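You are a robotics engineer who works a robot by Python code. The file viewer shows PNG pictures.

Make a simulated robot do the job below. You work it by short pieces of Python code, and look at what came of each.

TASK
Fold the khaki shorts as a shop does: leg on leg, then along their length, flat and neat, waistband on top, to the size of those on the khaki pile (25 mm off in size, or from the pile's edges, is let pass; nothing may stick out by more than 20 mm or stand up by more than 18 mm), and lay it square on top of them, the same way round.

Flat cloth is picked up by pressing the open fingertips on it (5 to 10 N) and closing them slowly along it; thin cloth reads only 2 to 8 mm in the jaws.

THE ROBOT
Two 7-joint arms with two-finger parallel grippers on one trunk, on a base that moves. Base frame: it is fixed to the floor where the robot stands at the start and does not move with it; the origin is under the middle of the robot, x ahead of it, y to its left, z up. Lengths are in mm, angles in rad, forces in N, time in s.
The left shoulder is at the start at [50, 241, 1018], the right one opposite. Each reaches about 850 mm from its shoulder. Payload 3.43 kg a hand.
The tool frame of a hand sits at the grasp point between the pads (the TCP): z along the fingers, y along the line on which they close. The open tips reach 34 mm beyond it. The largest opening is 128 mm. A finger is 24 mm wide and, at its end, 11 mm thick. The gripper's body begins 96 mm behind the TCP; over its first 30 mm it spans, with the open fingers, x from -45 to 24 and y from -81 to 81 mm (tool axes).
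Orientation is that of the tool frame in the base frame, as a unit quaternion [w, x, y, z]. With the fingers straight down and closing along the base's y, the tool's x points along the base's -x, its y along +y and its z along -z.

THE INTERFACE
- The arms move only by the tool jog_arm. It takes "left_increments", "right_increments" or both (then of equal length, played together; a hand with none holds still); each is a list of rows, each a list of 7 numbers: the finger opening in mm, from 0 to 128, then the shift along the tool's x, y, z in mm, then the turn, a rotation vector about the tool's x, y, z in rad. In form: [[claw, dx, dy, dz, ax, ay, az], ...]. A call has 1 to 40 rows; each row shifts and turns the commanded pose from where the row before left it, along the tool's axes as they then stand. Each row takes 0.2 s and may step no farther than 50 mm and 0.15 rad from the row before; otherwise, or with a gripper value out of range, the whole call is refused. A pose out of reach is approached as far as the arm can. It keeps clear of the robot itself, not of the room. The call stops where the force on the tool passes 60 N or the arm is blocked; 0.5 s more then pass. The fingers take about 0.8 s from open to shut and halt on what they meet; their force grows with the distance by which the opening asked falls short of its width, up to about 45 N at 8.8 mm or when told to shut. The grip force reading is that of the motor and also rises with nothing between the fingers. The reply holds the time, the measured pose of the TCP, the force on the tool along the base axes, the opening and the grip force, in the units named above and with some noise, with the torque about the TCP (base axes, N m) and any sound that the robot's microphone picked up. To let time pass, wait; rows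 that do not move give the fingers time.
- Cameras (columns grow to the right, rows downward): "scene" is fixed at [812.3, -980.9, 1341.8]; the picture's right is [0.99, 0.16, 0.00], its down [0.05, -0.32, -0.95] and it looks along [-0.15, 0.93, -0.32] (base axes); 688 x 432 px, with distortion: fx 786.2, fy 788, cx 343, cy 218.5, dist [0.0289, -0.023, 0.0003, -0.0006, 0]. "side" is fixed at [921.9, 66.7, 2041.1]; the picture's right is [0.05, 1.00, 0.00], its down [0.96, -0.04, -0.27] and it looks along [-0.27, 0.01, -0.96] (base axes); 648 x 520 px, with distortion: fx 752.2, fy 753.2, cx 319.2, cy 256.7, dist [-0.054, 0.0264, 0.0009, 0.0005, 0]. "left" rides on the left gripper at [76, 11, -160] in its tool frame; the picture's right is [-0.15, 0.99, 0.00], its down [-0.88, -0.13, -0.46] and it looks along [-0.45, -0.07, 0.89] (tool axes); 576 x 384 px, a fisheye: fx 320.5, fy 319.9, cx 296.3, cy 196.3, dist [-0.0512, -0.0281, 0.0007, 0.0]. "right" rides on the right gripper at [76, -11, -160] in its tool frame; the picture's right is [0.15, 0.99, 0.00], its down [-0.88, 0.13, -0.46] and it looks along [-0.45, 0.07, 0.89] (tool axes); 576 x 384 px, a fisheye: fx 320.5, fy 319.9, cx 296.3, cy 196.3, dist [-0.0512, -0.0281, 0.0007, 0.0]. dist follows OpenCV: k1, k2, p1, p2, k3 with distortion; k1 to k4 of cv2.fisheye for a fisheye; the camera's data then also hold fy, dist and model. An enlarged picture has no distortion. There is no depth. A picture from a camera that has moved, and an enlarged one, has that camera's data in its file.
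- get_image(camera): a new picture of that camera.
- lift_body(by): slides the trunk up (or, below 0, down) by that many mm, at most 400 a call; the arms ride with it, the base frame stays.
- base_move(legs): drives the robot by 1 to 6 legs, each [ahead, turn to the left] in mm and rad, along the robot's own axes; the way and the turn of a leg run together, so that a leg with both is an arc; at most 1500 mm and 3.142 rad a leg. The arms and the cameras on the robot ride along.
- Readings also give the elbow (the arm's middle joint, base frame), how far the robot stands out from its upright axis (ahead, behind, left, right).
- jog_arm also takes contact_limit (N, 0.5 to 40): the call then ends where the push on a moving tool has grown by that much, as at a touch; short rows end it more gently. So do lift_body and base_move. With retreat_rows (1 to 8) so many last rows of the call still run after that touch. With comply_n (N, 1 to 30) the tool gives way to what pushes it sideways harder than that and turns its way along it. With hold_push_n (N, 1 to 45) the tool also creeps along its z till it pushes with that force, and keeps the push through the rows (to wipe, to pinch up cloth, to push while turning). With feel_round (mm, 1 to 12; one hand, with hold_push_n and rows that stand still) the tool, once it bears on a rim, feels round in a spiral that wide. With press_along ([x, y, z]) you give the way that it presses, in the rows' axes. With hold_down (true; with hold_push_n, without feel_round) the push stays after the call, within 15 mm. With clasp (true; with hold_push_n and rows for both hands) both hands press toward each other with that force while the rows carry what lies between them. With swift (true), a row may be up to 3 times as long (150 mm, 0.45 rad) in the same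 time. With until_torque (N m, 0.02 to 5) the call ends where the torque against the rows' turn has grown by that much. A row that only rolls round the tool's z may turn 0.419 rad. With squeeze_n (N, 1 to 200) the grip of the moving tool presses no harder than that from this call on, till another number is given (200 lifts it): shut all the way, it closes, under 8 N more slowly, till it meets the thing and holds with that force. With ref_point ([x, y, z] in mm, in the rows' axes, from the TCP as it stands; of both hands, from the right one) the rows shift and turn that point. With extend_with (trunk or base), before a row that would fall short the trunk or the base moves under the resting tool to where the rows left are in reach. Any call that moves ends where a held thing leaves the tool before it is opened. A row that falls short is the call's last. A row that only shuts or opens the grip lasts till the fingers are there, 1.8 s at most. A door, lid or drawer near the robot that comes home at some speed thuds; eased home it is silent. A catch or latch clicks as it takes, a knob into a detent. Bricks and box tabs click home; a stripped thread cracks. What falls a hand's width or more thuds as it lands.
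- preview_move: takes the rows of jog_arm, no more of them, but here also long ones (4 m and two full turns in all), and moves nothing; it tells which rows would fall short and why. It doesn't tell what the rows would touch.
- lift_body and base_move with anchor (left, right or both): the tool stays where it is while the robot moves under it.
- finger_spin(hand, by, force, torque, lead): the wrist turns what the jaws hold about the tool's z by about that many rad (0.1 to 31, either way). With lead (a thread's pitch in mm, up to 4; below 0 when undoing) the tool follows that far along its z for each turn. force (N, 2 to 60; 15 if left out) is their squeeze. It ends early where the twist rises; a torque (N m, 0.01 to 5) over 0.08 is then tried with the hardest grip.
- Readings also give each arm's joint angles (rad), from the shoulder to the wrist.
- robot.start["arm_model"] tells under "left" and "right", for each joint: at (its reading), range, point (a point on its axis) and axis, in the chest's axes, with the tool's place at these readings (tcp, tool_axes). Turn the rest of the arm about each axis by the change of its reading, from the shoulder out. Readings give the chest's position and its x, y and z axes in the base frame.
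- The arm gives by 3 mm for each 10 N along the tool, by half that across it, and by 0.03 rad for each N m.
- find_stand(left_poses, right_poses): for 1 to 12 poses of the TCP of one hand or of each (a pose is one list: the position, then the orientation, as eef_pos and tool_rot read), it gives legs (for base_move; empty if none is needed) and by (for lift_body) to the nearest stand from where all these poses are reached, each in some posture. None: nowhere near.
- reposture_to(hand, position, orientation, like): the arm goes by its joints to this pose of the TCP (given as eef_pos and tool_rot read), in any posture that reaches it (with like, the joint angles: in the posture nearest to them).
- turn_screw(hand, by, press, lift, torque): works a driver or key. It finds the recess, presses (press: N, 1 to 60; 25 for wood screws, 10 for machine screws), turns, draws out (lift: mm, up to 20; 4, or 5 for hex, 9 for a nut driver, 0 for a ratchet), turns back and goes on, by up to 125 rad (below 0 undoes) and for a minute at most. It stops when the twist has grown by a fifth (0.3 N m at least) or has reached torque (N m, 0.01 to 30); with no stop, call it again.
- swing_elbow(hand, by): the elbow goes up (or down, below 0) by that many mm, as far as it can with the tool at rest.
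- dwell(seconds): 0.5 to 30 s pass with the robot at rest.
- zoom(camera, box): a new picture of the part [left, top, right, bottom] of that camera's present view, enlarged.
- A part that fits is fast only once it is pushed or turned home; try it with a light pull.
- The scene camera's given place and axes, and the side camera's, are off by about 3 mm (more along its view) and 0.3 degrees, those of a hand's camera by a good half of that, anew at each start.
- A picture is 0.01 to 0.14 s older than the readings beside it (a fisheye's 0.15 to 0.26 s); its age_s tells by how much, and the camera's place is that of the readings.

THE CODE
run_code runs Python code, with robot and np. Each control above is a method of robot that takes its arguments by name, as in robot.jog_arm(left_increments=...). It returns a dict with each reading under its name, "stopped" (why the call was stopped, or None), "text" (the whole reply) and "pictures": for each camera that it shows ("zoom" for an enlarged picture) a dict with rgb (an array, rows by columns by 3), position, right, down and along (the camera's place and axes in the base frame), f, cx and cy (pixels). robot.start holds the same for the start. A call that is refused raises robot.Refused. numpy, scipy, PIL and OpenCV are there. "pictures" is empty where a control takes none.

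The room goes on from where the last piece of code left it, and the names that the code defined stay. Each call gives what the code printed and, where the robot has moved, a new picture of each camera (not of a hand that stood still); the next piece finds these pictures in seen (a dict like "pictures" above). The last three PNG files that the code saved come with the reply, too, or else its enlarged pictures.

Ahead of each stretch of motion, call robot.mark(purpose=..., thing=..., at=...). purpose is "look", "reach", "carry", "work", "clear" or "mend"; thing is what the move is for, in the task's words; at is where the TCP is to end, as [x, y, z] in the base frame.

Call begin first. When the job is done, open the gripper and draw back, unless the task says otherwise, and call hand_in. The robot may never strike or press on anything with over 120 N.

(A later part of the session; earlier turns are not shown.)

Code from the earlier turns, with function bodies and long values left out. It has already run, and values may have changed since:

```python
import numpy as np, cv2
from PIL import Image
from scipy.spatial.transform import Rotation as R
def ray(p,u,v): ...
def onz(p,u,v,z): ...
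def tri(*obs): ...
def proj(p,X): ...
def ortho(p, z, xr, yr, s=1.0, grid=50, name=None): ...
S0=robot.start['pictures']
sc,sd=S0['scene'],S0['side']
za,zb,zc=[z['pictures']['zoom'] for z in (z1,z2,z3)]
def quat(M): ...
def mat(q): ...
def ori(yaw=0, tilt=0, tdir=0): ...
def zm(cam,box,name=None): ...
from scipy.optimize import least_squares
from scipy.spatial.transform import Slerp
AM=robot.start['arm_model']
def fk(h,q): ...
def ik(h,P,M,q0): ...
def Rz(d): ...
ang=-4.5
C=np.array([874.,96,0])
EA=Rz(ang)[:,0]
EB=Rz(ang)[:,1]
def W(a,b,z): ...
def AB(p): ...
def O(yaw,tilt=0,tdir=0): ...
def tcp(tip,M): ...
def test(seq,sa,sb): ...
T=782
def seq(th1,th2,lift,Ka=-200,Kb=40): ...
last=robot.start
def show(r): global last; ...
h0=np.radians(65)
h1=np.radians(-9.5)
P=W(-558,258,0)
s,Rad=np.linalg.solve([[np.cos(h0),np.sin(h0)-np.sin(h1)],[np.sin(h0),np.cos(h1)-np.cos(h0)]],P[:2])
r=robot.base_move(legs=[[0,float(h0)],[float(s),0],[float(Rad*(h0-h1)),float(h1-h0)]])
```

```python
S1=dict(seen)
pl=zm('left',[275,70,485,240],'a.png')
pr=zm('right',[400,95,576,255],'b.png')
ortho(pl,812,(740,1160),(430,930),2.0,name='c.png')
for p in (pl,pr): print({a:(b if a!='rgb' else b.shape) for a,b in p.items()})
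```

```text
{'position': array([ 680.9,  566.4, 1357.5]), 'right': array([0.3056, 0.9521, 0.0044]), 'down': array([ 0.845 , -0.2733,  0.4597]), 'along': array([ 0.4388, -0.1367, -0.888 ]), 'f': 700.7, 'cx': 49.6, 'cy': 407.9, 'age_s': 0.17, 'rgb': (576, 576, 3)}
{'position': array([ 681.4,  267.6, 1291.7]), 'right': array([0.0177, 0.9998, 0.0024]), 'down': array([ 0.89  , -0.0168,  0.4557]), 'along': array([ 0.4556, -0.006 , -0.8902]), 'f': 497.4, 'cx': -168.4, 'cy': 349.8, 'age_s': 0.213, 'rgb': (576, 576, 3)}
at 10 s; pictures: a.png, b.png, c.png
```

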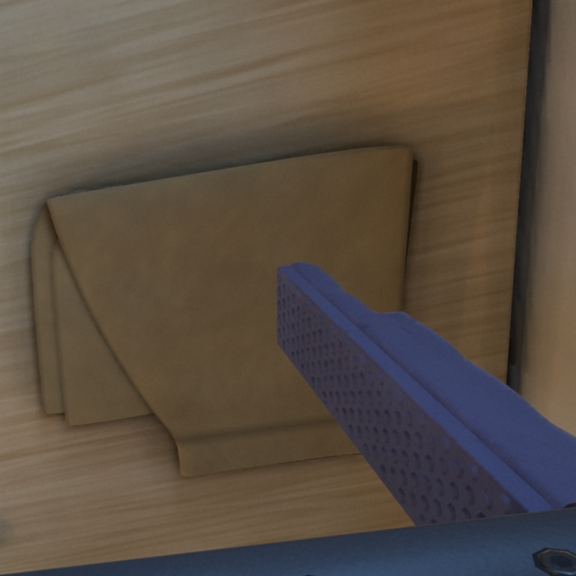

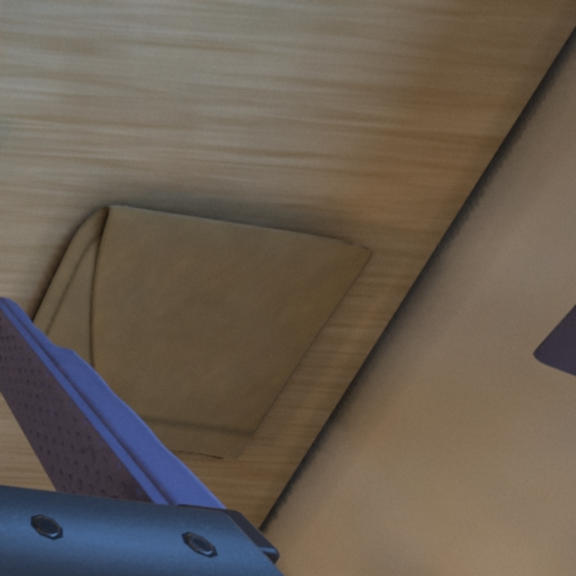

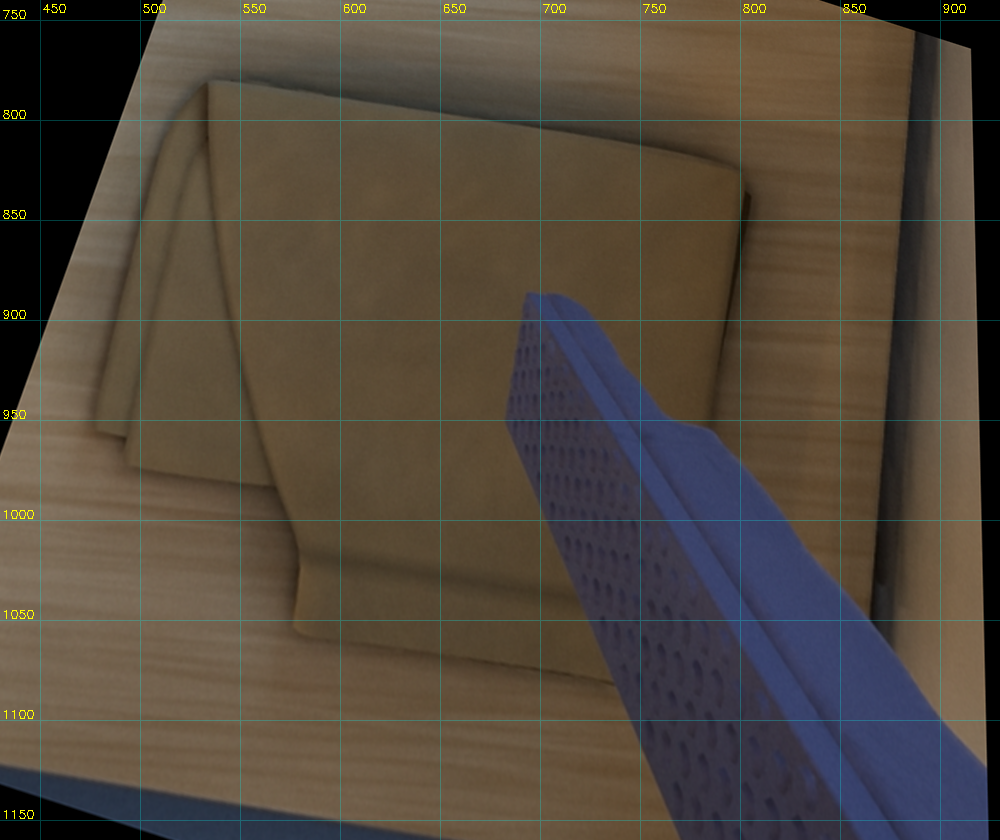

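```python
print('fold right top',tri((pl,47,200),(pr,108,207)),tri((pl,47,200),(pr,108,207),(zb,490,66)),tri((pl,47,200),(za,105,236)))
print('fold left top',tri((pl,411,149),(pr,371,252)),tri((pl,411,149),(pr,371,252),(za,190,102)))
print('waist right',tri((pl,181,476),(za,585,243)))
print('waist left',tri((pr,237,459),(za,599,145)))
print('hem1',tri((pl,68,425),(za,455,289)),tri((pl,68,425),(zb,457,418)))
print('hem2',tri((pl,45,413),(za,424,303)))
print('table left edge',onz(pl,532,0,782),onz(pl,506,385,782),onz(pr,575,30,782),onz(pr,262,525,782))
pr2=zm('right',[100,20,400,280],'a.png')
ortho(pr2,786,(520,1120),(-150,450),1.6,name='b.png')
ortho(S1['left'],786,(520,1120),(-150,450),1.6,name='c.png')
```

```text
fold right top (array([782.4, 534.3, 801.2]), [0.0, 0.0]) (array([780.2, 532.7, 805.2]), [2.4, 1.5, 3.1]) (array([785.2, 534.7, 804.9]), [3.4, 3.4])
fold left top (array([829.6, 803.9, 807.1]), [0.5, 0.5]) (array([832.1, 804.2, 807.7]), [3.1, 2.1, 5.2])
waist right (array([1065. ,  576.6,  801.2]), [1.9, 1.9])
waist left (array([1098.6,  770.6,  801.2]), [2.4, 2.4])
hem1 (array([982.2, 491. , 799.1]), [3.2, 3.2]) (array([972.8, 488.7, 803.4]), [4.4, 4.4])
hem2 (array([964.8, 474.4, 796.2]), [2.5, 2.5])
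table left edge [759.43739606 904.87334472 782.        ] [1071.0437381   881.19505855  782.        ] [642.43990518 915.34219176 782.        ] [1230.88245352  865.28259165  782.        ]
at 10 s; pictures: a.png, b.png, c.png
```

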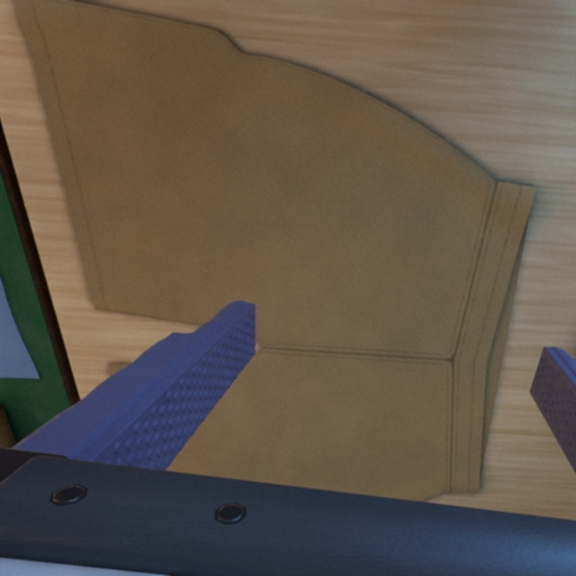

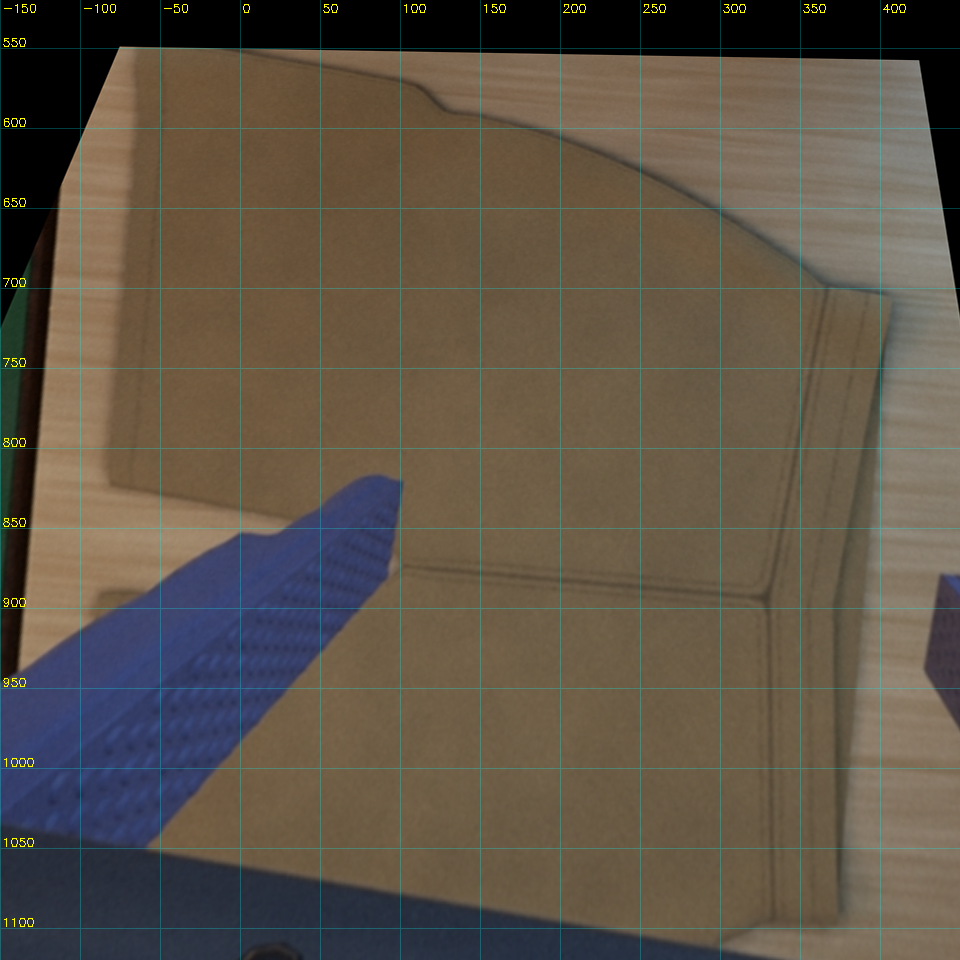

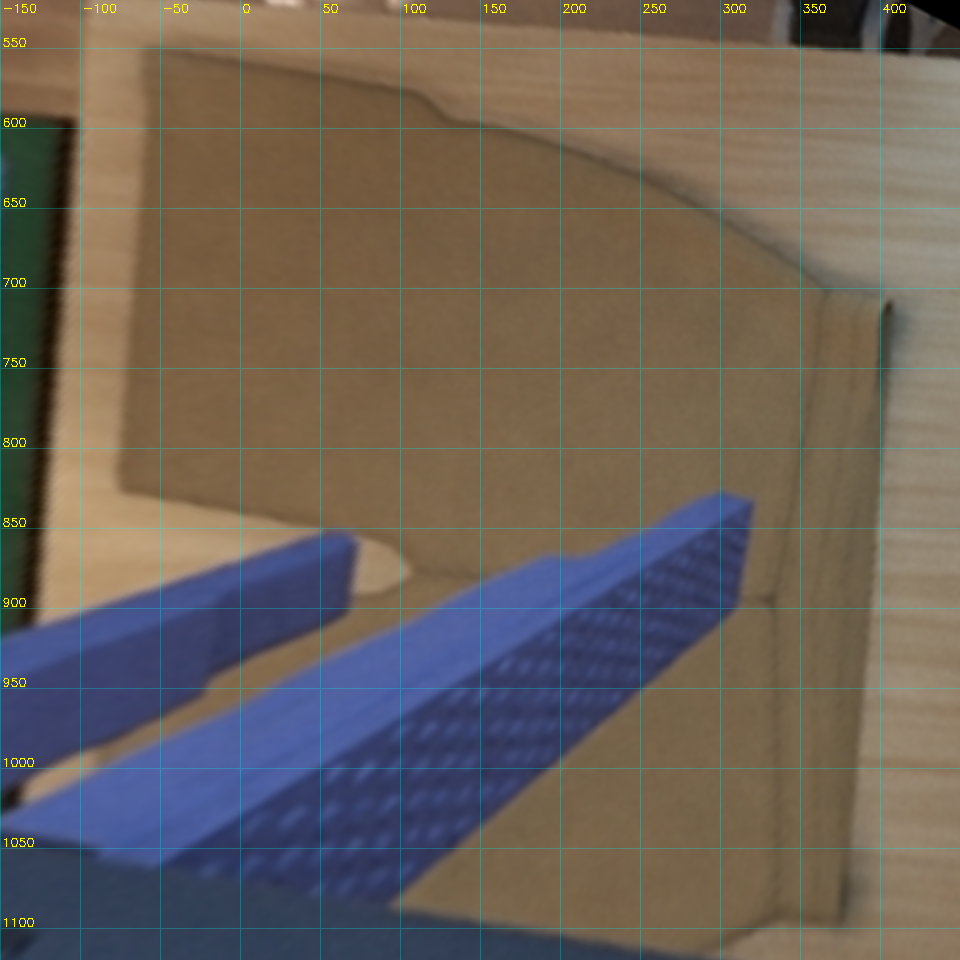

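```python
from scipy.interpolate import PchipInterpolator, CubicSpline
def cur(h,r=None):
    r=r or last
    M=mat(r[h+'_tool_rot']); return np.array(r[h+'_eef_pos'],float)+34*M[:,2],M
def path(keys,n,ease=True,times=None):
    # keys: list of (tip, M, claw); smooth through them; returns n samples (without the first key)
    P=np.array([k[0] for k in keys],float)
    if times is None:
        d=np.r_[0,np.cumsum([max(np.linalg.norm(P[i+1]-P[i]),200*R.from_matrix(keys[i][1].T@keys[i+1][1]).magnitude(),1) for i in range(len(keys)-1)])]
    else: d=np.array(times,float)
    d=d/d[-1]
    s=np.arange(1,n+1)/n
    if ease:
        e=0.25;v=1/(1-e)
        s=np.where(s<e,v*s*s/(2*e),np.where(s>1-e,1-v*(1-s)**2/(2*e),v*(s-e/2)))
    s=np.clip(s,0,1)
    pp=PchipInterpolator(d,P)(s);mm=Slerp(d,R.from_matrix([k[1] for k in keys]))(s).as_matrix()
    cc=np.interp(s,d,[k[2] for k in keys])
    return [(pp[i],mm[i],cc[i]) for i in range(n)]
def rows(start,samples):
    tip,M=start;p=tcp(tip,M);out=[]
    for t,m,c in samples:
        q=tcp(t,m)
        out.append([float(c)]+[float(x) for x in M.T@(q-p)]+[float(x) for x in R.from_matrix(M.T@m).as_rotvec()])
        p,M=q,m
    a=np.array(out)
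    assert np.linalg.norm(a[:,1:4],axis=1).max()<=50 and np.linalg.norm(a[:,4:],axis=1).max()<=.15,(np.linalg.norm(a[:,1:4],axis=1).max(),np.linalg.norm(a[:,4:],axis=1).max())
    return out
def plan(L=None,Rr=None,n=10,ease=True,times=None,claw0=None):
    kw={}
    for h,K in (('left',L),('right',Rr)):
        if K is None: continue
        st=cur(h);c0=K[0][2] if claw0 is None else claw0[h]
        kw[h+'_increments']=rows(st,path([(st[0],st[1],c0)]+K,n,ease,times))
    return kw
kw=plan([(W(-20,260,T+150),O(-75),64),(W(0,235,T+45),O(-90),64)],[(W(-15,-105,T+150),O(-75),116),(W(-1,-135,T+45),O(-90),116)],n=16,times=[0,.75,1],claw0={'left':128,'right':128})
pv=robot.preview_move(**kw);print(pv['text'])
```

```text
every row is in reach
at 10 s; pictures: scene, side
```

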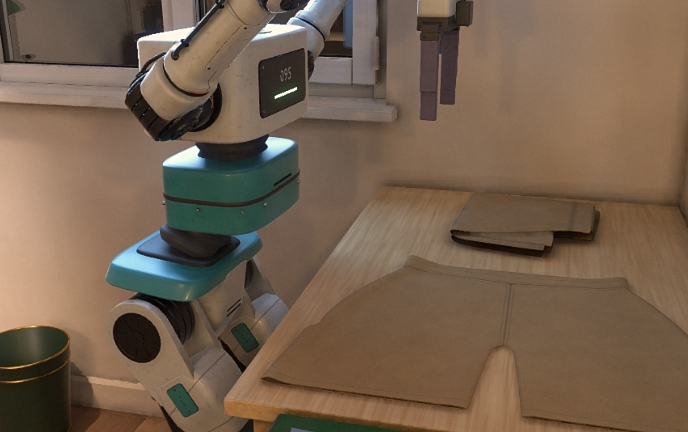

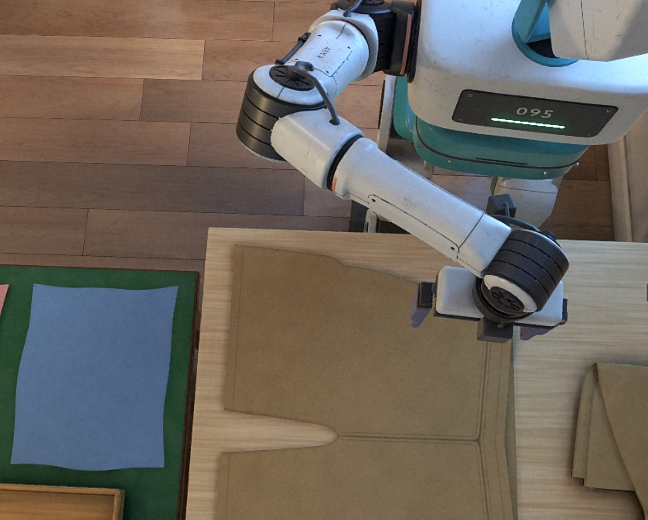

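```python
robot.mark(purpose='reach',thing='khaki shorts',at=list(W(0,235,816)))
r=robot.jog_arm(**kw);show(r)
```

```text
stopped: None t 13.8 base [336.6, 394.9, -0.166] chest [338.1, 398.4, 1118.4] out [660.0, 280.0, 310.0, 480.0]
left tcp [892.6 330.3 860.7] tipAB [  0.  235.  826.7] z [-0. -0. -1.] F [-0.7, -0.8, 1.3] w 64.0 gf 0.1 el [729.0, 572.0, 1168.0] q [ 1.76  0.04 -2.03  1.01  1.99 -1.31 -0.61]
right tcp [862.2 -38.5 860.8] tipAB [  -1.2 -135.1  826.8] z [-0. -0. -1.] F [0.2, -1.1, 1.6] w 115.8 gf 0.1 el [571.0, -57.0, 1169.0] q [ 1.81  0.63 -2.15  1.04 -1.17  1.3  -1.36]
at 14 s; pictures: scene, right, left, side
```

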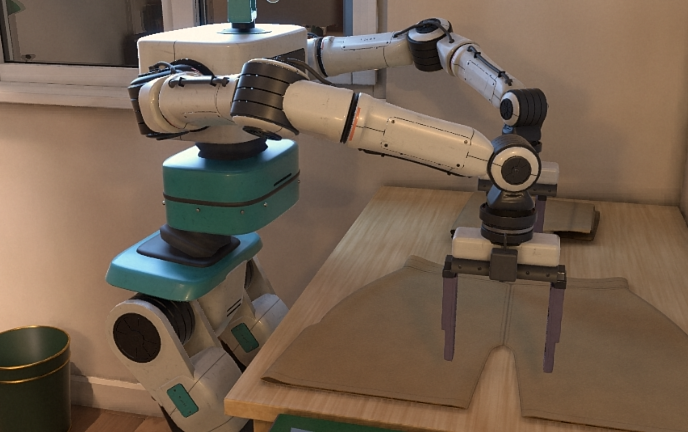

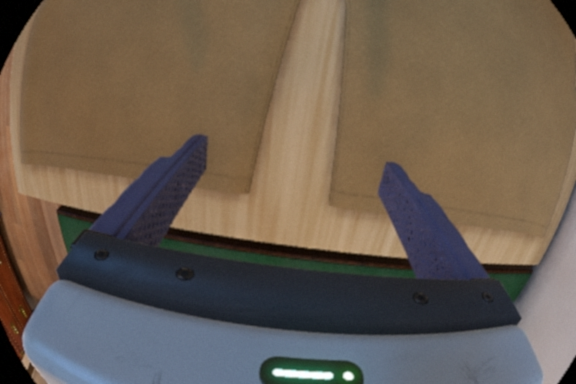

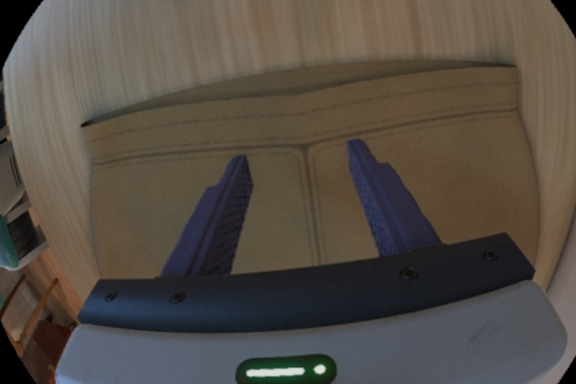

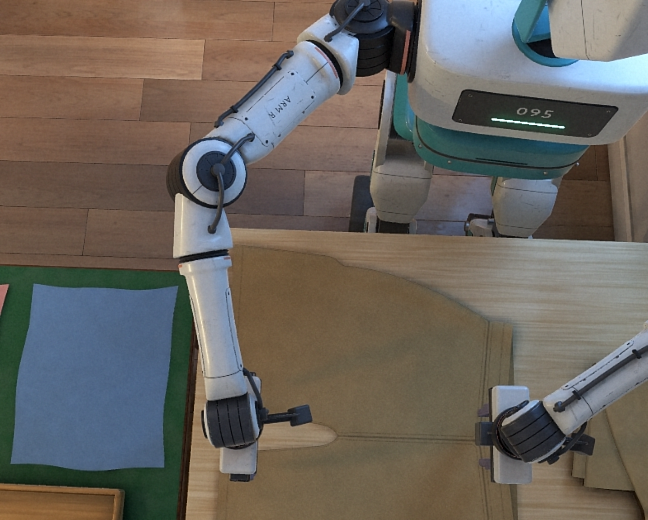

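```python
S2=dict(seen)
def orthoAB(p,z,ar,br,s=1.0,grid=50,name=None):
    q=dict(p);Rm=Rz(-ang)
    q['position']=Rm@(np.array(p['position'])-C)
    for k in ('right','down','along'): q[k]=Rm@np.array(p[k])
    return ortho(q,z,ar,br,s,grid,name)
orthoAB(S2['right'],785,(-150,150),(-240,20),3,grid=25,name='a.png')
orthoAB(S2['left'],785,(-220,220),(120,330),2.4,grid=25,name='b.png')
print(AB(onz(S2['left'],304,146,785)),AB(onz(S2['right'],250,193,784)),AB(onz(S2['right'],331,204,784)))
print(tri((S2['left'],304,146),(pr2,453,359)))
```

```text
[  6.7 233.  785. ] [ -33.2 -180.6  784. ] [  35.3 -181.1  784. ]
(array([896.9, 328.7, 781.2]), [2.7, 2.7])
at 14 s; pictures: a.png, b.png
```

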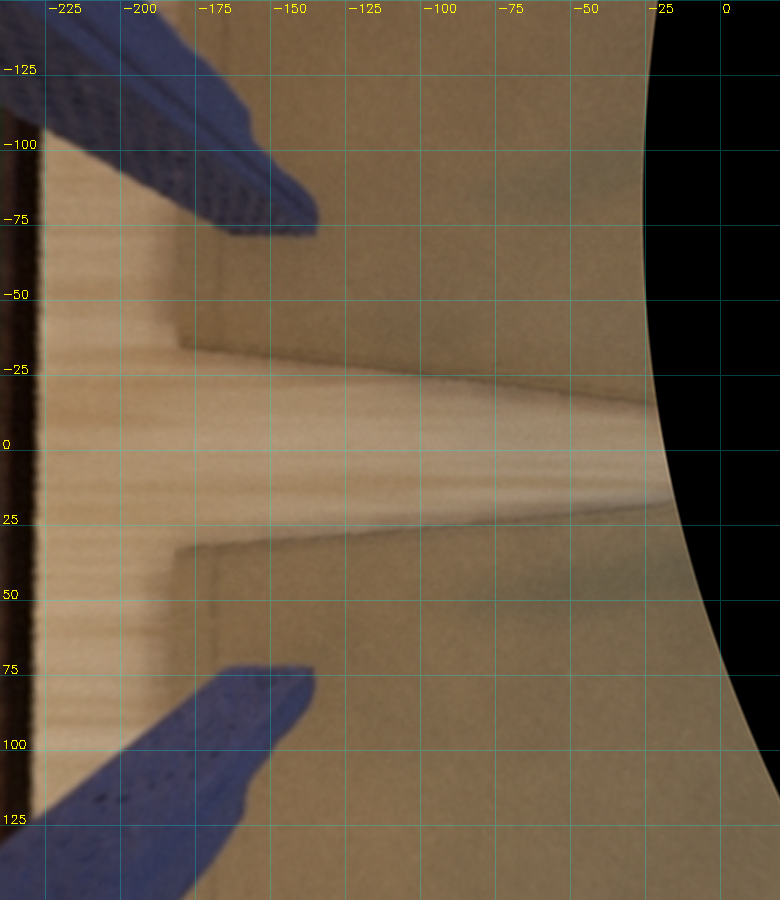

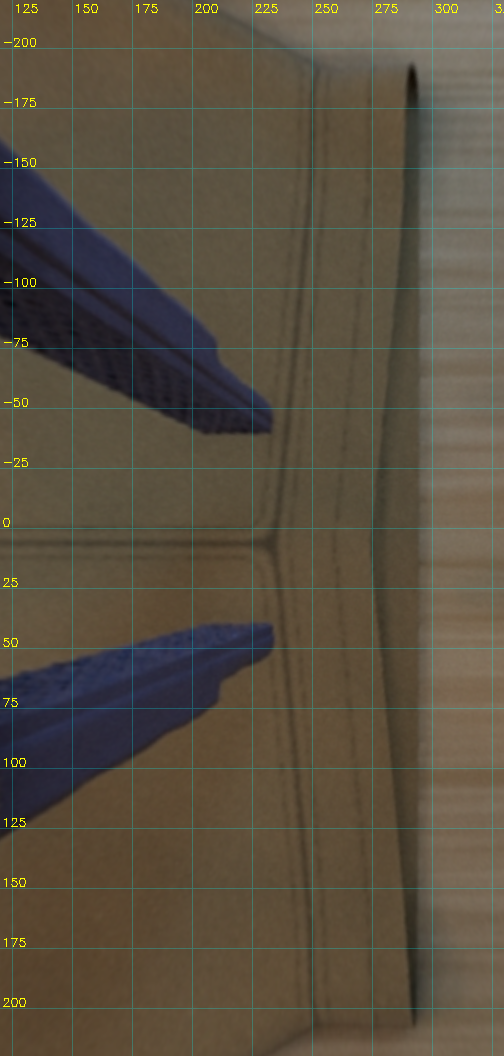

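```python
kw=plan([(W(6,237,793),O(-90),64)],[(W(-0.5,-135,793),O(-90),116)],n=4)
r=robot.jog_arm(**kw);show(r)
still=lambda c,n:[[float(c),0,0,0,0,0,0] for _ in range(n)]
robot.mark(purpose='work',thing='khaki shorts',at=list(W(6,237,816)))
r=robot.jog_arm(left_increments=still(64,5),right_increments=still(116,5),hold_push_n=7);show(r);print(r['text'])
```

```text
stopped: None t 15.1 base [336.5, 394.9, -0.166] chest [337.9, 398.3, 1118.4] out [670.0, 280.0, 310.0, 480.0]
left tcp [898.  331.3 826.9] tipAB [  5.6 236.5 792.9] z [ 0. -0. -1.] F [0.0, -1.7, 0.7] w 64.0 gf 0.0 el [731.0, 567.0, 1146.0] q [ 1.69  0.03 -2.04  0.97  1.95 -1.26 -0.62]
right tcp [862.7 -39.1 827.9] tipAB [  -0.7 -135.7  793.9] z [-0. -0. -1.] F [-0.1, -0.1, 1.3] w 115.8 gf 0.1 el [576.0, -56.0, 1152.0] q [ 1.74  0.62 -2.15  1.02 -1.18  1.25 -1.37]
stopped: None t 16.4 base [336.5, 394.9, -0.166] chest [337.8, 398.3, 1118.4] out [670.0, 280.0, 300.0, 480.0]
left tcp [898.4 331.3 818.7] tipAB [  6.  236.5 784.7] z [ 0. -0. -1.] F [-1.2, -1.4, 3.4] w 64.0 gf 0.0 el [731.0, 566.0, 1141.0] q [ 1.67  0.02 -2.04  0.96  1.94 -1.25 -0.63]
right tcp [862.8 -39.4 820.4] tipAB [  -0.5 -136.   786.4] z [-0. -0. -1.] F [-0.6, 0.6, 1.1] w 115.8 gf 0.0 el [577.0, -55.0, 1148.0] q [ 1.72  0.62 -2.15  1.01 -1.19  1.24 -1.37]
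time: 16.4
left_eef_pos: [898.4, 331.3, 818.7]
left_tool_rot: [0.001, 0.733, 0.68, 0.001]
left_contact_force: [-1.2, -1.4, 3.4]
left_mean force: [-0.6, -1.43, 1.59]
left_torque: [0.17, 0.0, -0.1]
left_gripper_width: 64.0
left_gripper_force: 0.0
left_joint angles: [1.672, 0.024, -2.044, 0.96, 1.936, -1.253, -0.627]
left_elbow: [731.0, 566.0, 1141.0]
right_eef_pos: [862.8, -39.4, 820.4]
right_tool_rot: [0.001, 0.735, 0.678, -0.001]
right_contact_force: [-0.6, 0.6, 1.1]
right_mean force: [-0.01, 0.14, 1.5]
right_torque: [-0.02, -0.06, 0.25]
right_gripper_width: 115.8
right_gripper_force: 0.0
right_joint angles: [1.724, 0.62, -2.15, 1.009, -1.187, 1.236, -1.368]
right_elbow: [577.0, -55.0, 1148.0]
left joints allow a turn about the tool's z of: [2.269, -3.84]
right joints allow a turn about the tool's z of: [4.363, -1.571]
trunk travel left (down, up): [-290.0, 111.0]
robot x, y, heading: [336.5, 394.9, -0.166]
stands out: [670.0, 280.0, 300.0, 480.0]
chest position: [337.8, 398.3, 1118.4]
chest axes: [[0.9862, -0.1658, 0.0002], [0.1658, 0.9862, 0.0], [-0.0002, 0.0, 1.0]]
at 16 s; pictures: scene, right, left, side
```

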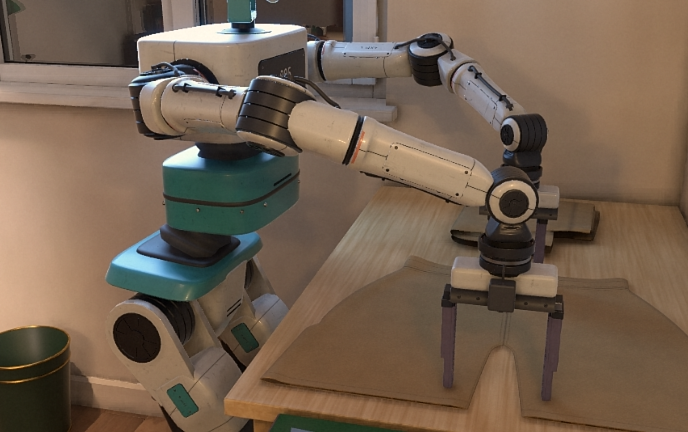

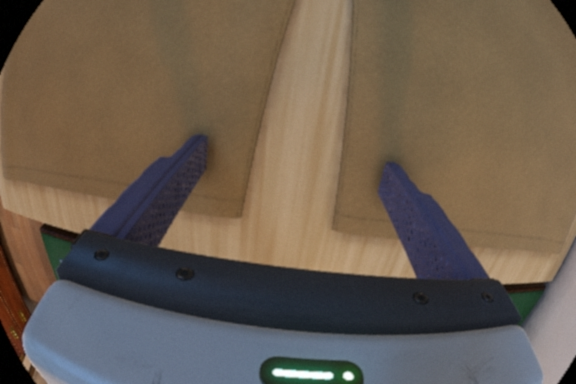

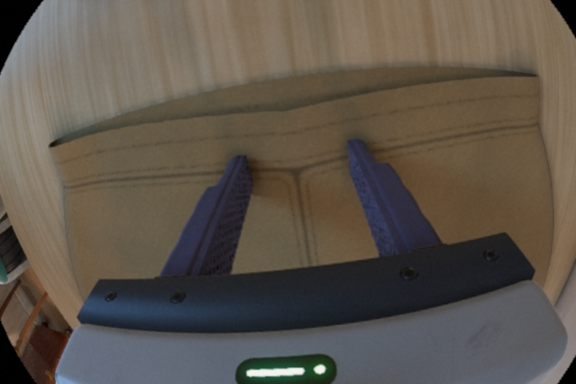

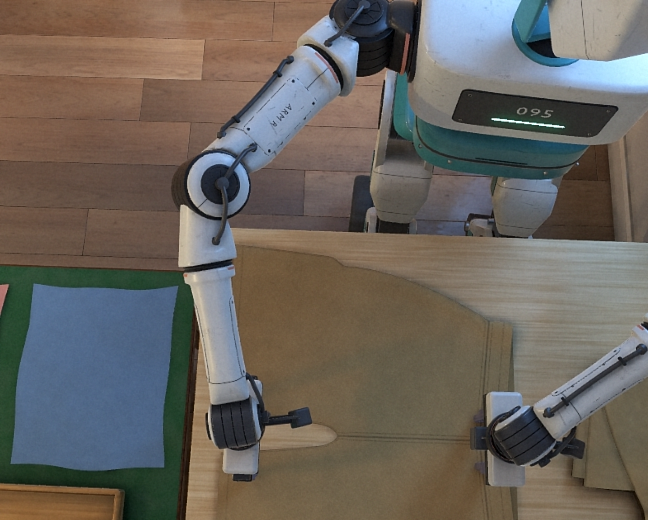

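```python
r=robot.jog_arm(left_increments=still(64,8),right_increments=still(116,8),hold_push_n=8);show(r)
if r['left_contact_force'][2]>5.5 and r['right_contact_force'][2]>5.5:
    n=15
    Lr=[[float(64*(1-(i+1)/n)),0,0,0,0,0,0] for i in range(n)]+still(0,2)
    Rr=[[float(116*(1-(i+1)/n)),0,0,0,0,0,0] for i in range(n)]+still(0,2)
    r=robot.jog_arm(left_increments=Lr,right_increments=Rr,hold_push_n=8);show(r)
```

```text
stopped: None t 18.2 base [336.6, 394.9, -0.166] chest [337.0, 398.7, 1118.4] out [670.0, 280.0, 300.0, 480.0]
left tcp [898.3 331.3 818.2] tipAB [  6.  236.5 784.2] z [ 0.01 -0.   -1.  ] F [-1.0, -1.2, 7.0] w 64.0 gf 0.0 el [731.0, 566.0, 1140.0] q [ 1.67  0.02 -2.04  0.96  1.93 -1.25 -0.63]
right tcp [862.6 -39.2 816.5] tipAB [  -0.7 -135.7  782.5] z [ 0. -0. -1.] F [-1.1, 0.3, 7.7] w 115.8 gf 0.2 el [578.0, -54.0, 1145.0] q [ 1.71  0.62 -2.15  1.   -1.19  1.23 -1.37]
stopped: None t 49.6 base [336.6, 394.9, -0.166] chest [336.8, 398.7, 1118.4] out [660.0, 280.0, 310.0, 480.0]
left tcp [897.9 331.1 818.5] tipAB [  5.6 236.2 784.5] z [ 0.01 -0.   -1.  ] F [-0.2, -3.5, 7.9] w 7.8 gf 43.6 el [731.0, 567.0, 1139.0] q [ 1.66  0.03 -2.03  0.96  1.92 -1.26 -0.62]
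right tcp [862.8 -38.4 816.7] tipAB [  -0.5 -134.7  782.7] z [ 0.    0.01 -1.  ] F [-1.3, 0.9, 8.1] w 7.4 gf 5.0 el [578.0, -55.0, 1144.0] q [ 1.71  0.62 -2.14  1.   -1.19  1.23 -1.38]
at 50 s; pictures: scene, right, left, side
```

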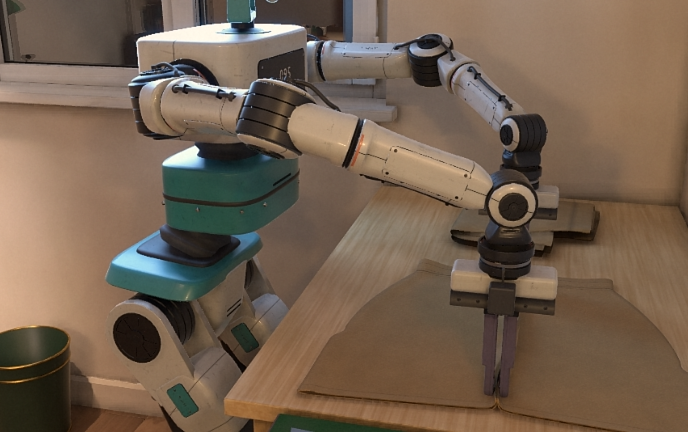

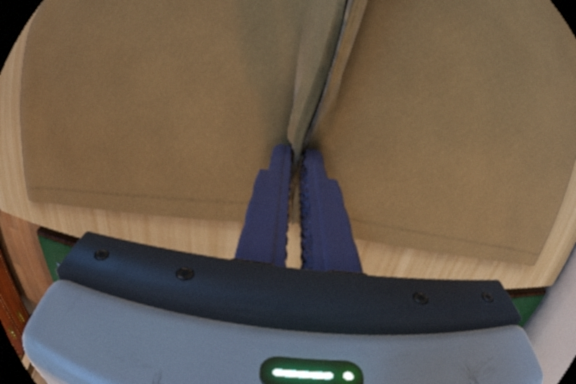

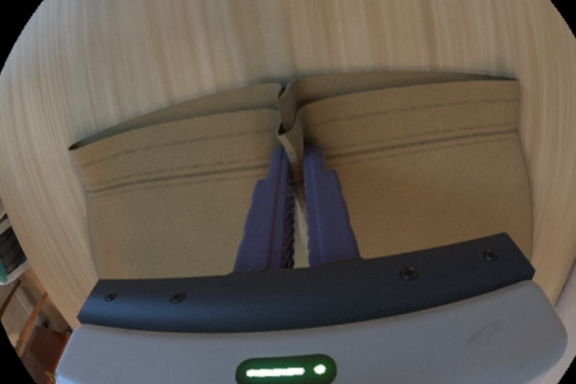

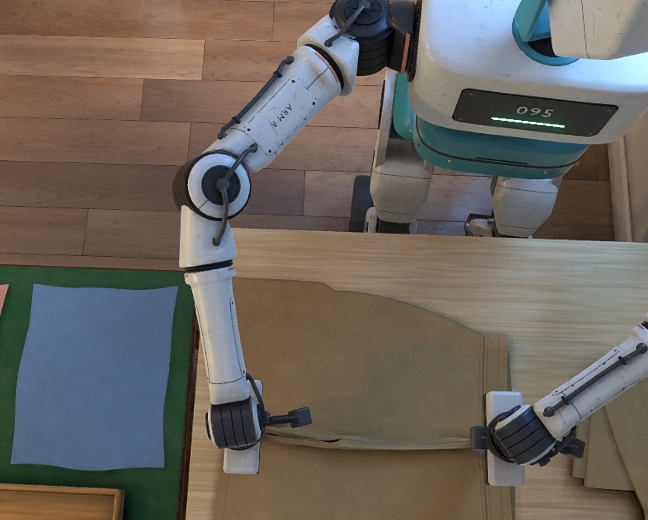

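```python
print(r['text'])
g=robot.get_image(camera='right');print(g['text'])
zm('right',[226,60,386,220],'a.png');zm('left',[216,50,376,210],'b.png');zm('scene',[440,330,560,425],'c.png')
```

```text
time: 49.6
left_eef_pos: [897.9, 331.1, 818.5]
left_tool_rot: [0.003, 0.734, 0.679, 0.002]
left_contact_force: [-0.2, -3.5, 7.9]
left_mean force: [-1.19, -2.24, 7.91]
left_torque: [0.08, 0.18, -0.14]
left_gripper_width: 7.8
left_gripper_force: 43.6
left_joint angles: [1.665, 0.026, -2.03, 0.958, 1.92, -1.257, -0.625]
left_elbow: [731.0, 567.0, 1139.0]
right_eef_pos: [862.8, -38.4, 816.7]
right_tool_rot: [-0.001, 0.734, 0.679, 0.003]
right_contact_force: [-1.3, 0.9, 8.1]
right_mean force: [-0.89, 1.04, 7.97]
right_torque: [-0.1, 0.04, 0.14]
right_gripper_width: 7.4
right_gripper_force: 5.0
right_joint angles: [1.709, 0.618, -2.138, 0.998, -1.19, 1.234, -1.379]
right_elbow: [578.0, -55.0, 1144.0]
left joints allow a turn about the tool's z of: [2.269, -3.84]
right joints allow a turn about the tool's z of: [4.363, -1.571]
trunk travel left (down, up): [-290.0, 111.0]
robot x, y, heading: [336.6, 394.9, -0.166]
stands out: [660.0, 280.0, 310.0, 480.0]
chest position: [336.8, 398.7, 1118.4]
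chest axes: [[0.9862, -0.1658, 0.0015], [0.1658, 0.9862, -0.0003], [-0.0014, 0.0005, 1.0]]
taken
at 50 s; pictures: a.png, b.png, c.png
```

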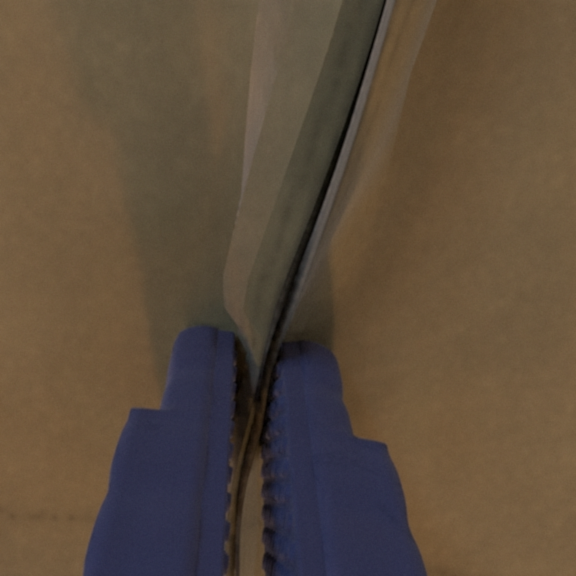

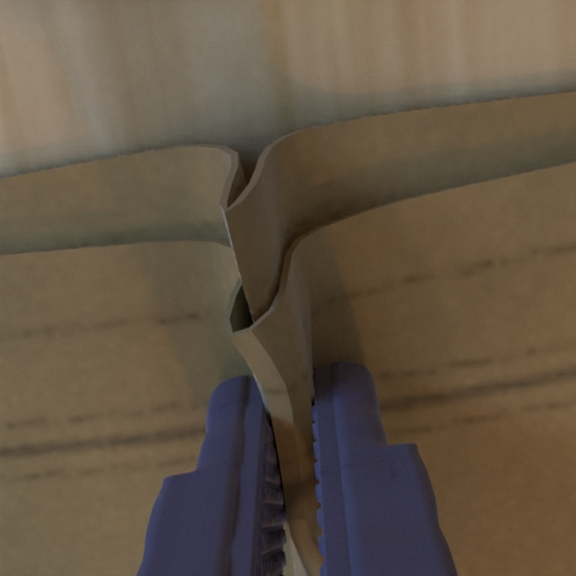

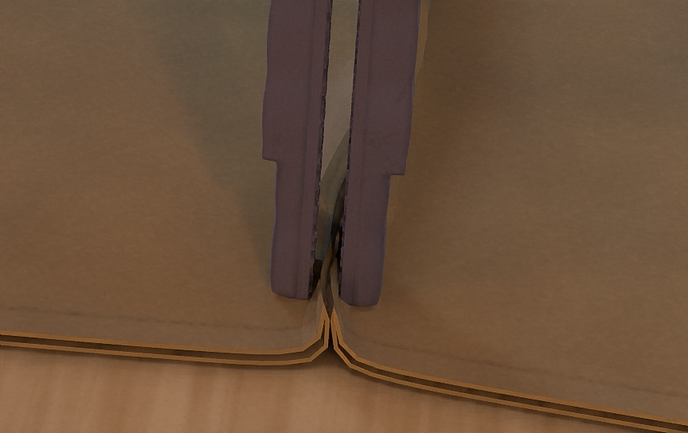

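```python
r=robot.jog_arm(left_increments=[[0,0,0,-1.5,0,0,0],[0,0,0,-1.5,0,0,0],[0,0,0,-1,0,0,0]],right_increments=[[0,0,0,-1.5,0,0,0],[0,0,0,-1.5,0,0,0],[0,0,0,-1,0,0,0]]);show(r)
```

```text
stopped: None t 50.7 base [336.6, 394.9, -0.166] chest [337.6, 398.4, 1118.3] out [660.0, 280.0, 310.0, 480.0]
left tcp [898.2 330.9 819.2] tipAB [  5.9 236.1 785.2] z [ 0.01 -0.   -1.  ] F [0.1, -2.7, 3.2] w 7.4 gf 43.1 el [731.0, 567.0, 1139.0] q [ 1.67  0.03 -2.03  0.96  1.92 -1.26 -0.62]
right tcp [863.2 -38.6 817.6] tipAB [  -0.2 -134.8  783.6] z [ 0.    0.01 -1.  ] F [-0.6, 1.3, 2.1] w 3.5 gf 39.1 el [577.0, -55.0, 1144.0] q [ 1.71  0.62 -2.14  1.   -1.19  1.24 -1.38]
at 51 s; pictures: scene, right, side
```

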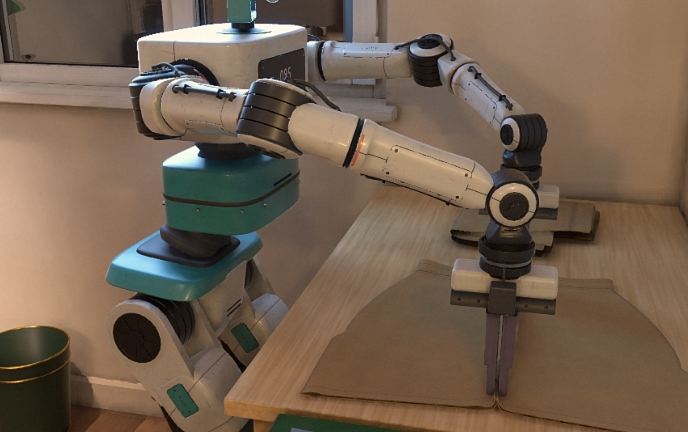

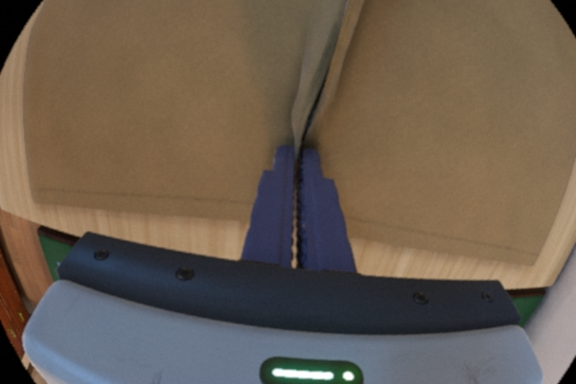

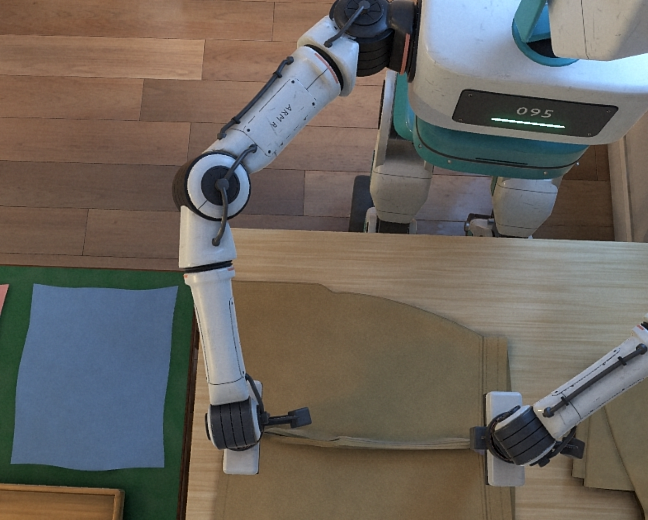

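```python
T=780
u1=np.array([np.cos(np.radians(-8)),np.sin(np.radians(-8))])
Rf=np.array([-185,-69.]);Lf=Rf+370.5*np.array([-u1[1],u1[0]])
def K1(rem,h,tilt,c=0):
    return (W(*(Lf+rem*u1),T+h),O(-98,tilt,-8),c),(W(*(Rf+rem*u1),T+h),O(-98,tilt,-8),c)
top=K1(320,280,48)
l0=AB(cur('left')[0])[:2];r0=AB(cur('right')[0])[:2]
lt=Lf+320*u1;rt=Rf+320*u1
def mid(f,h,tilt): return (W(*(l0+(lt-l0)*f),T+h),O(-90-8*f,tilt,-8*f),0),(W(*(r0+(rt-r0)*f),T+h),O(-90-8*f,tilt,-8*f),0)
ks=[mid(.08,70,4),mid(.45,180,22),top]
kw=plan([k[0] for k in ks],[k[1] for k in ks],n=20,times=[0,70,200,340])
print(robot.preview_move(**kw)['text'])
lay=[top,K1(280,250,48),K1(195,170,45),K1(75,62,38),K1(0,15,33)]
kw2={h+'_increments':kw[h+'_increments']+rows(top[i][:2],path([k[i] for k in lay],18)) for i,h in enumerate(('left','right'))}
print(robot.preview_move(**kw2)['text'])
```

```text
every row is in reach
every row is in reach
at 51 s; pictures: scene, side
```

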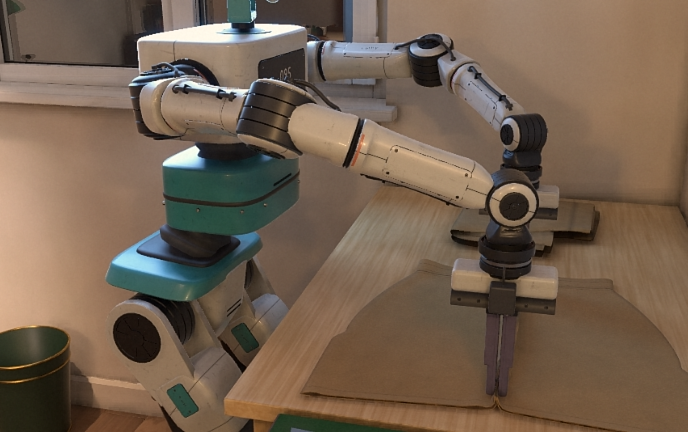

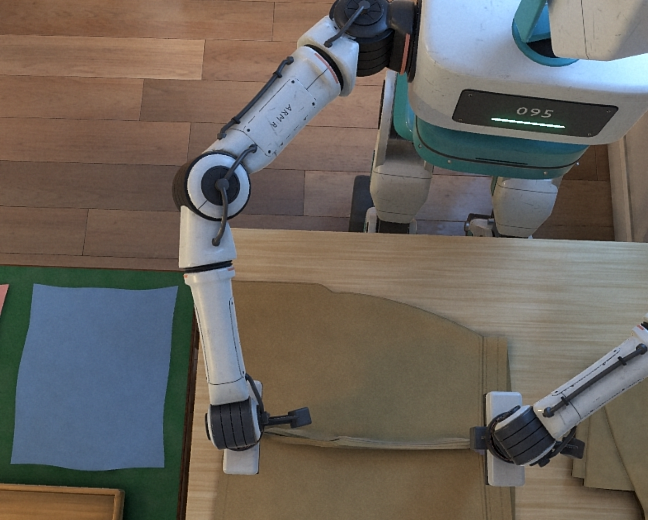

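```python
robot.mark(purpose='work',thing='khaki shorts (fold leg on leg)',at=list(tcp(*top[0][:2])))
r=robot.jog_arm(**kw);show(r)
```

```text
stopped: None t 55.4 base [336.6, 394.9, -0.166] chest [338.2, 398.2, 1119.2] out [750.0, 280.0, 350.0, 510.0]
left tcp [1052.9  339.8 1081.2] tipAB [ 184.2  253.7 1058.4] z [ 0.73 -0.16 -0.67] F [-1.6, -3.0, -2.7] w 7.4 gf 41.3 el [703.0, 618.0, 1261.0] q [ 2.08  0.18 -2.05  1.16  1.48 -0.93 -0.52]
right tcp [ 971.4  -21.9 1080.7] tipAB [ 131.4 -113.5 1058. ] z [ 0.73 -0.16 -0.67] F [2.2, 1.4, -0.1] w 3.5 gf 38.9 el [515.0, -77.0, 1246.0] q [ 2.17  0.75 -2.13  1.43 -1.71  0.87 -0.74]
at 55 s; pictures: scene, right, left, side
```

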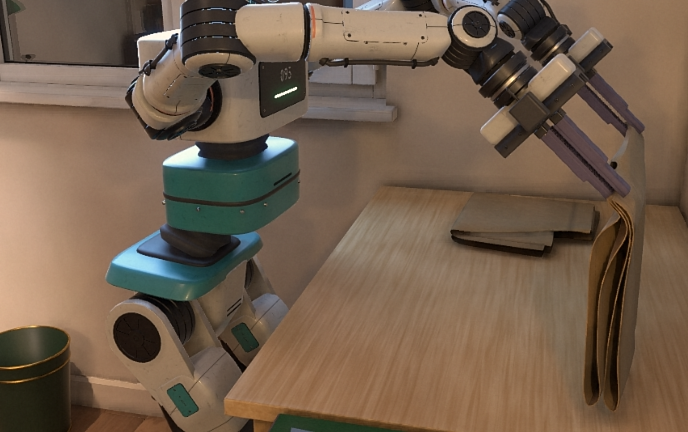

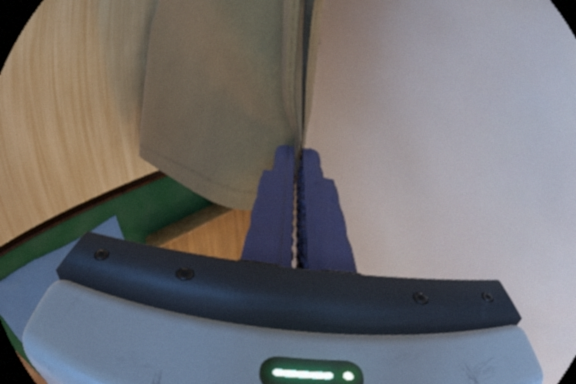

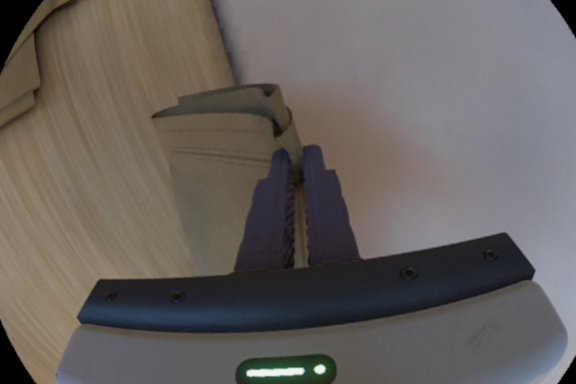

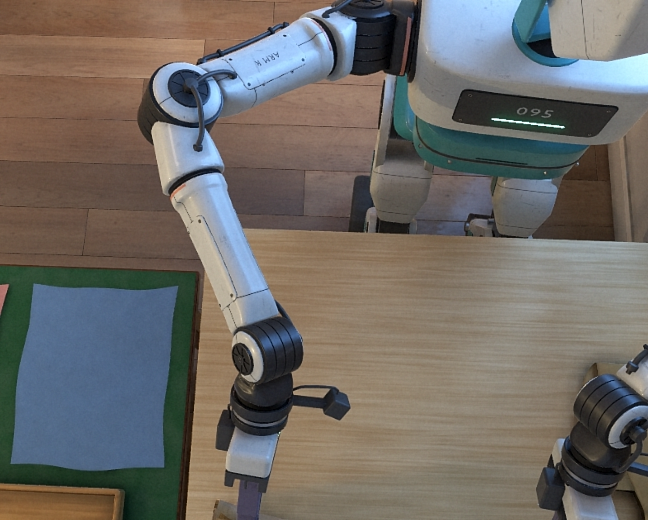

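```python
def onb(p,u,v,b):
    o,d=ray(p,u,v); t=(b-(o-C)@EB)/(d@EB); return AB(o+t*d)
print(onb(seen['scene'],590,405,-175),onb(seen['scene'],612,410,-175))
ks=lay[1:]
kw=plan([k[0] for k in ks],[k[1] for k in ks],n=22)
robot.mark(purpose='work',thing='khaki shorts (fold leg on leg)',at=list(tcp(*lay[-1][0][:2])))
r=robot.jog_arm(**kw);show(r)
```

```text
[ 119.8 -175.   806.4] [ 146.2 -175.   803.3]
stopped: None t 60.3 base [336.6, 394.9, -0.166] chest [338.0, 398.2, 1117.7] out [430.0, 280.0, 380.0, 600.0]
left tcp [745.8 406.8 824. ] tipAB [-133.9  297.1  795.5] z [ 0.53 -0.12 -0.84] F [0.4, -1.9, 0.2] w 7.4 gf 41.4 el [724.0, 648.0, 1207.0] q [ 1.91  0.27 -2.26  2.29  0.84 -1.18  0.63]
right tcp [666.6  47.1 823.6] tipAB [-184.4  -67.7  795.2] z [ 0.54 -0.12 -0.84] F [3.2, -1.6, 1.4] w 3.5 gf 38.2 el [376.0, -157.0, 1117.0] q [ 1.71  1.37 -2.19  2.51 -2.56  1.14 -0.1 ]
at 60 s; pictures: scene, right, left, side
```

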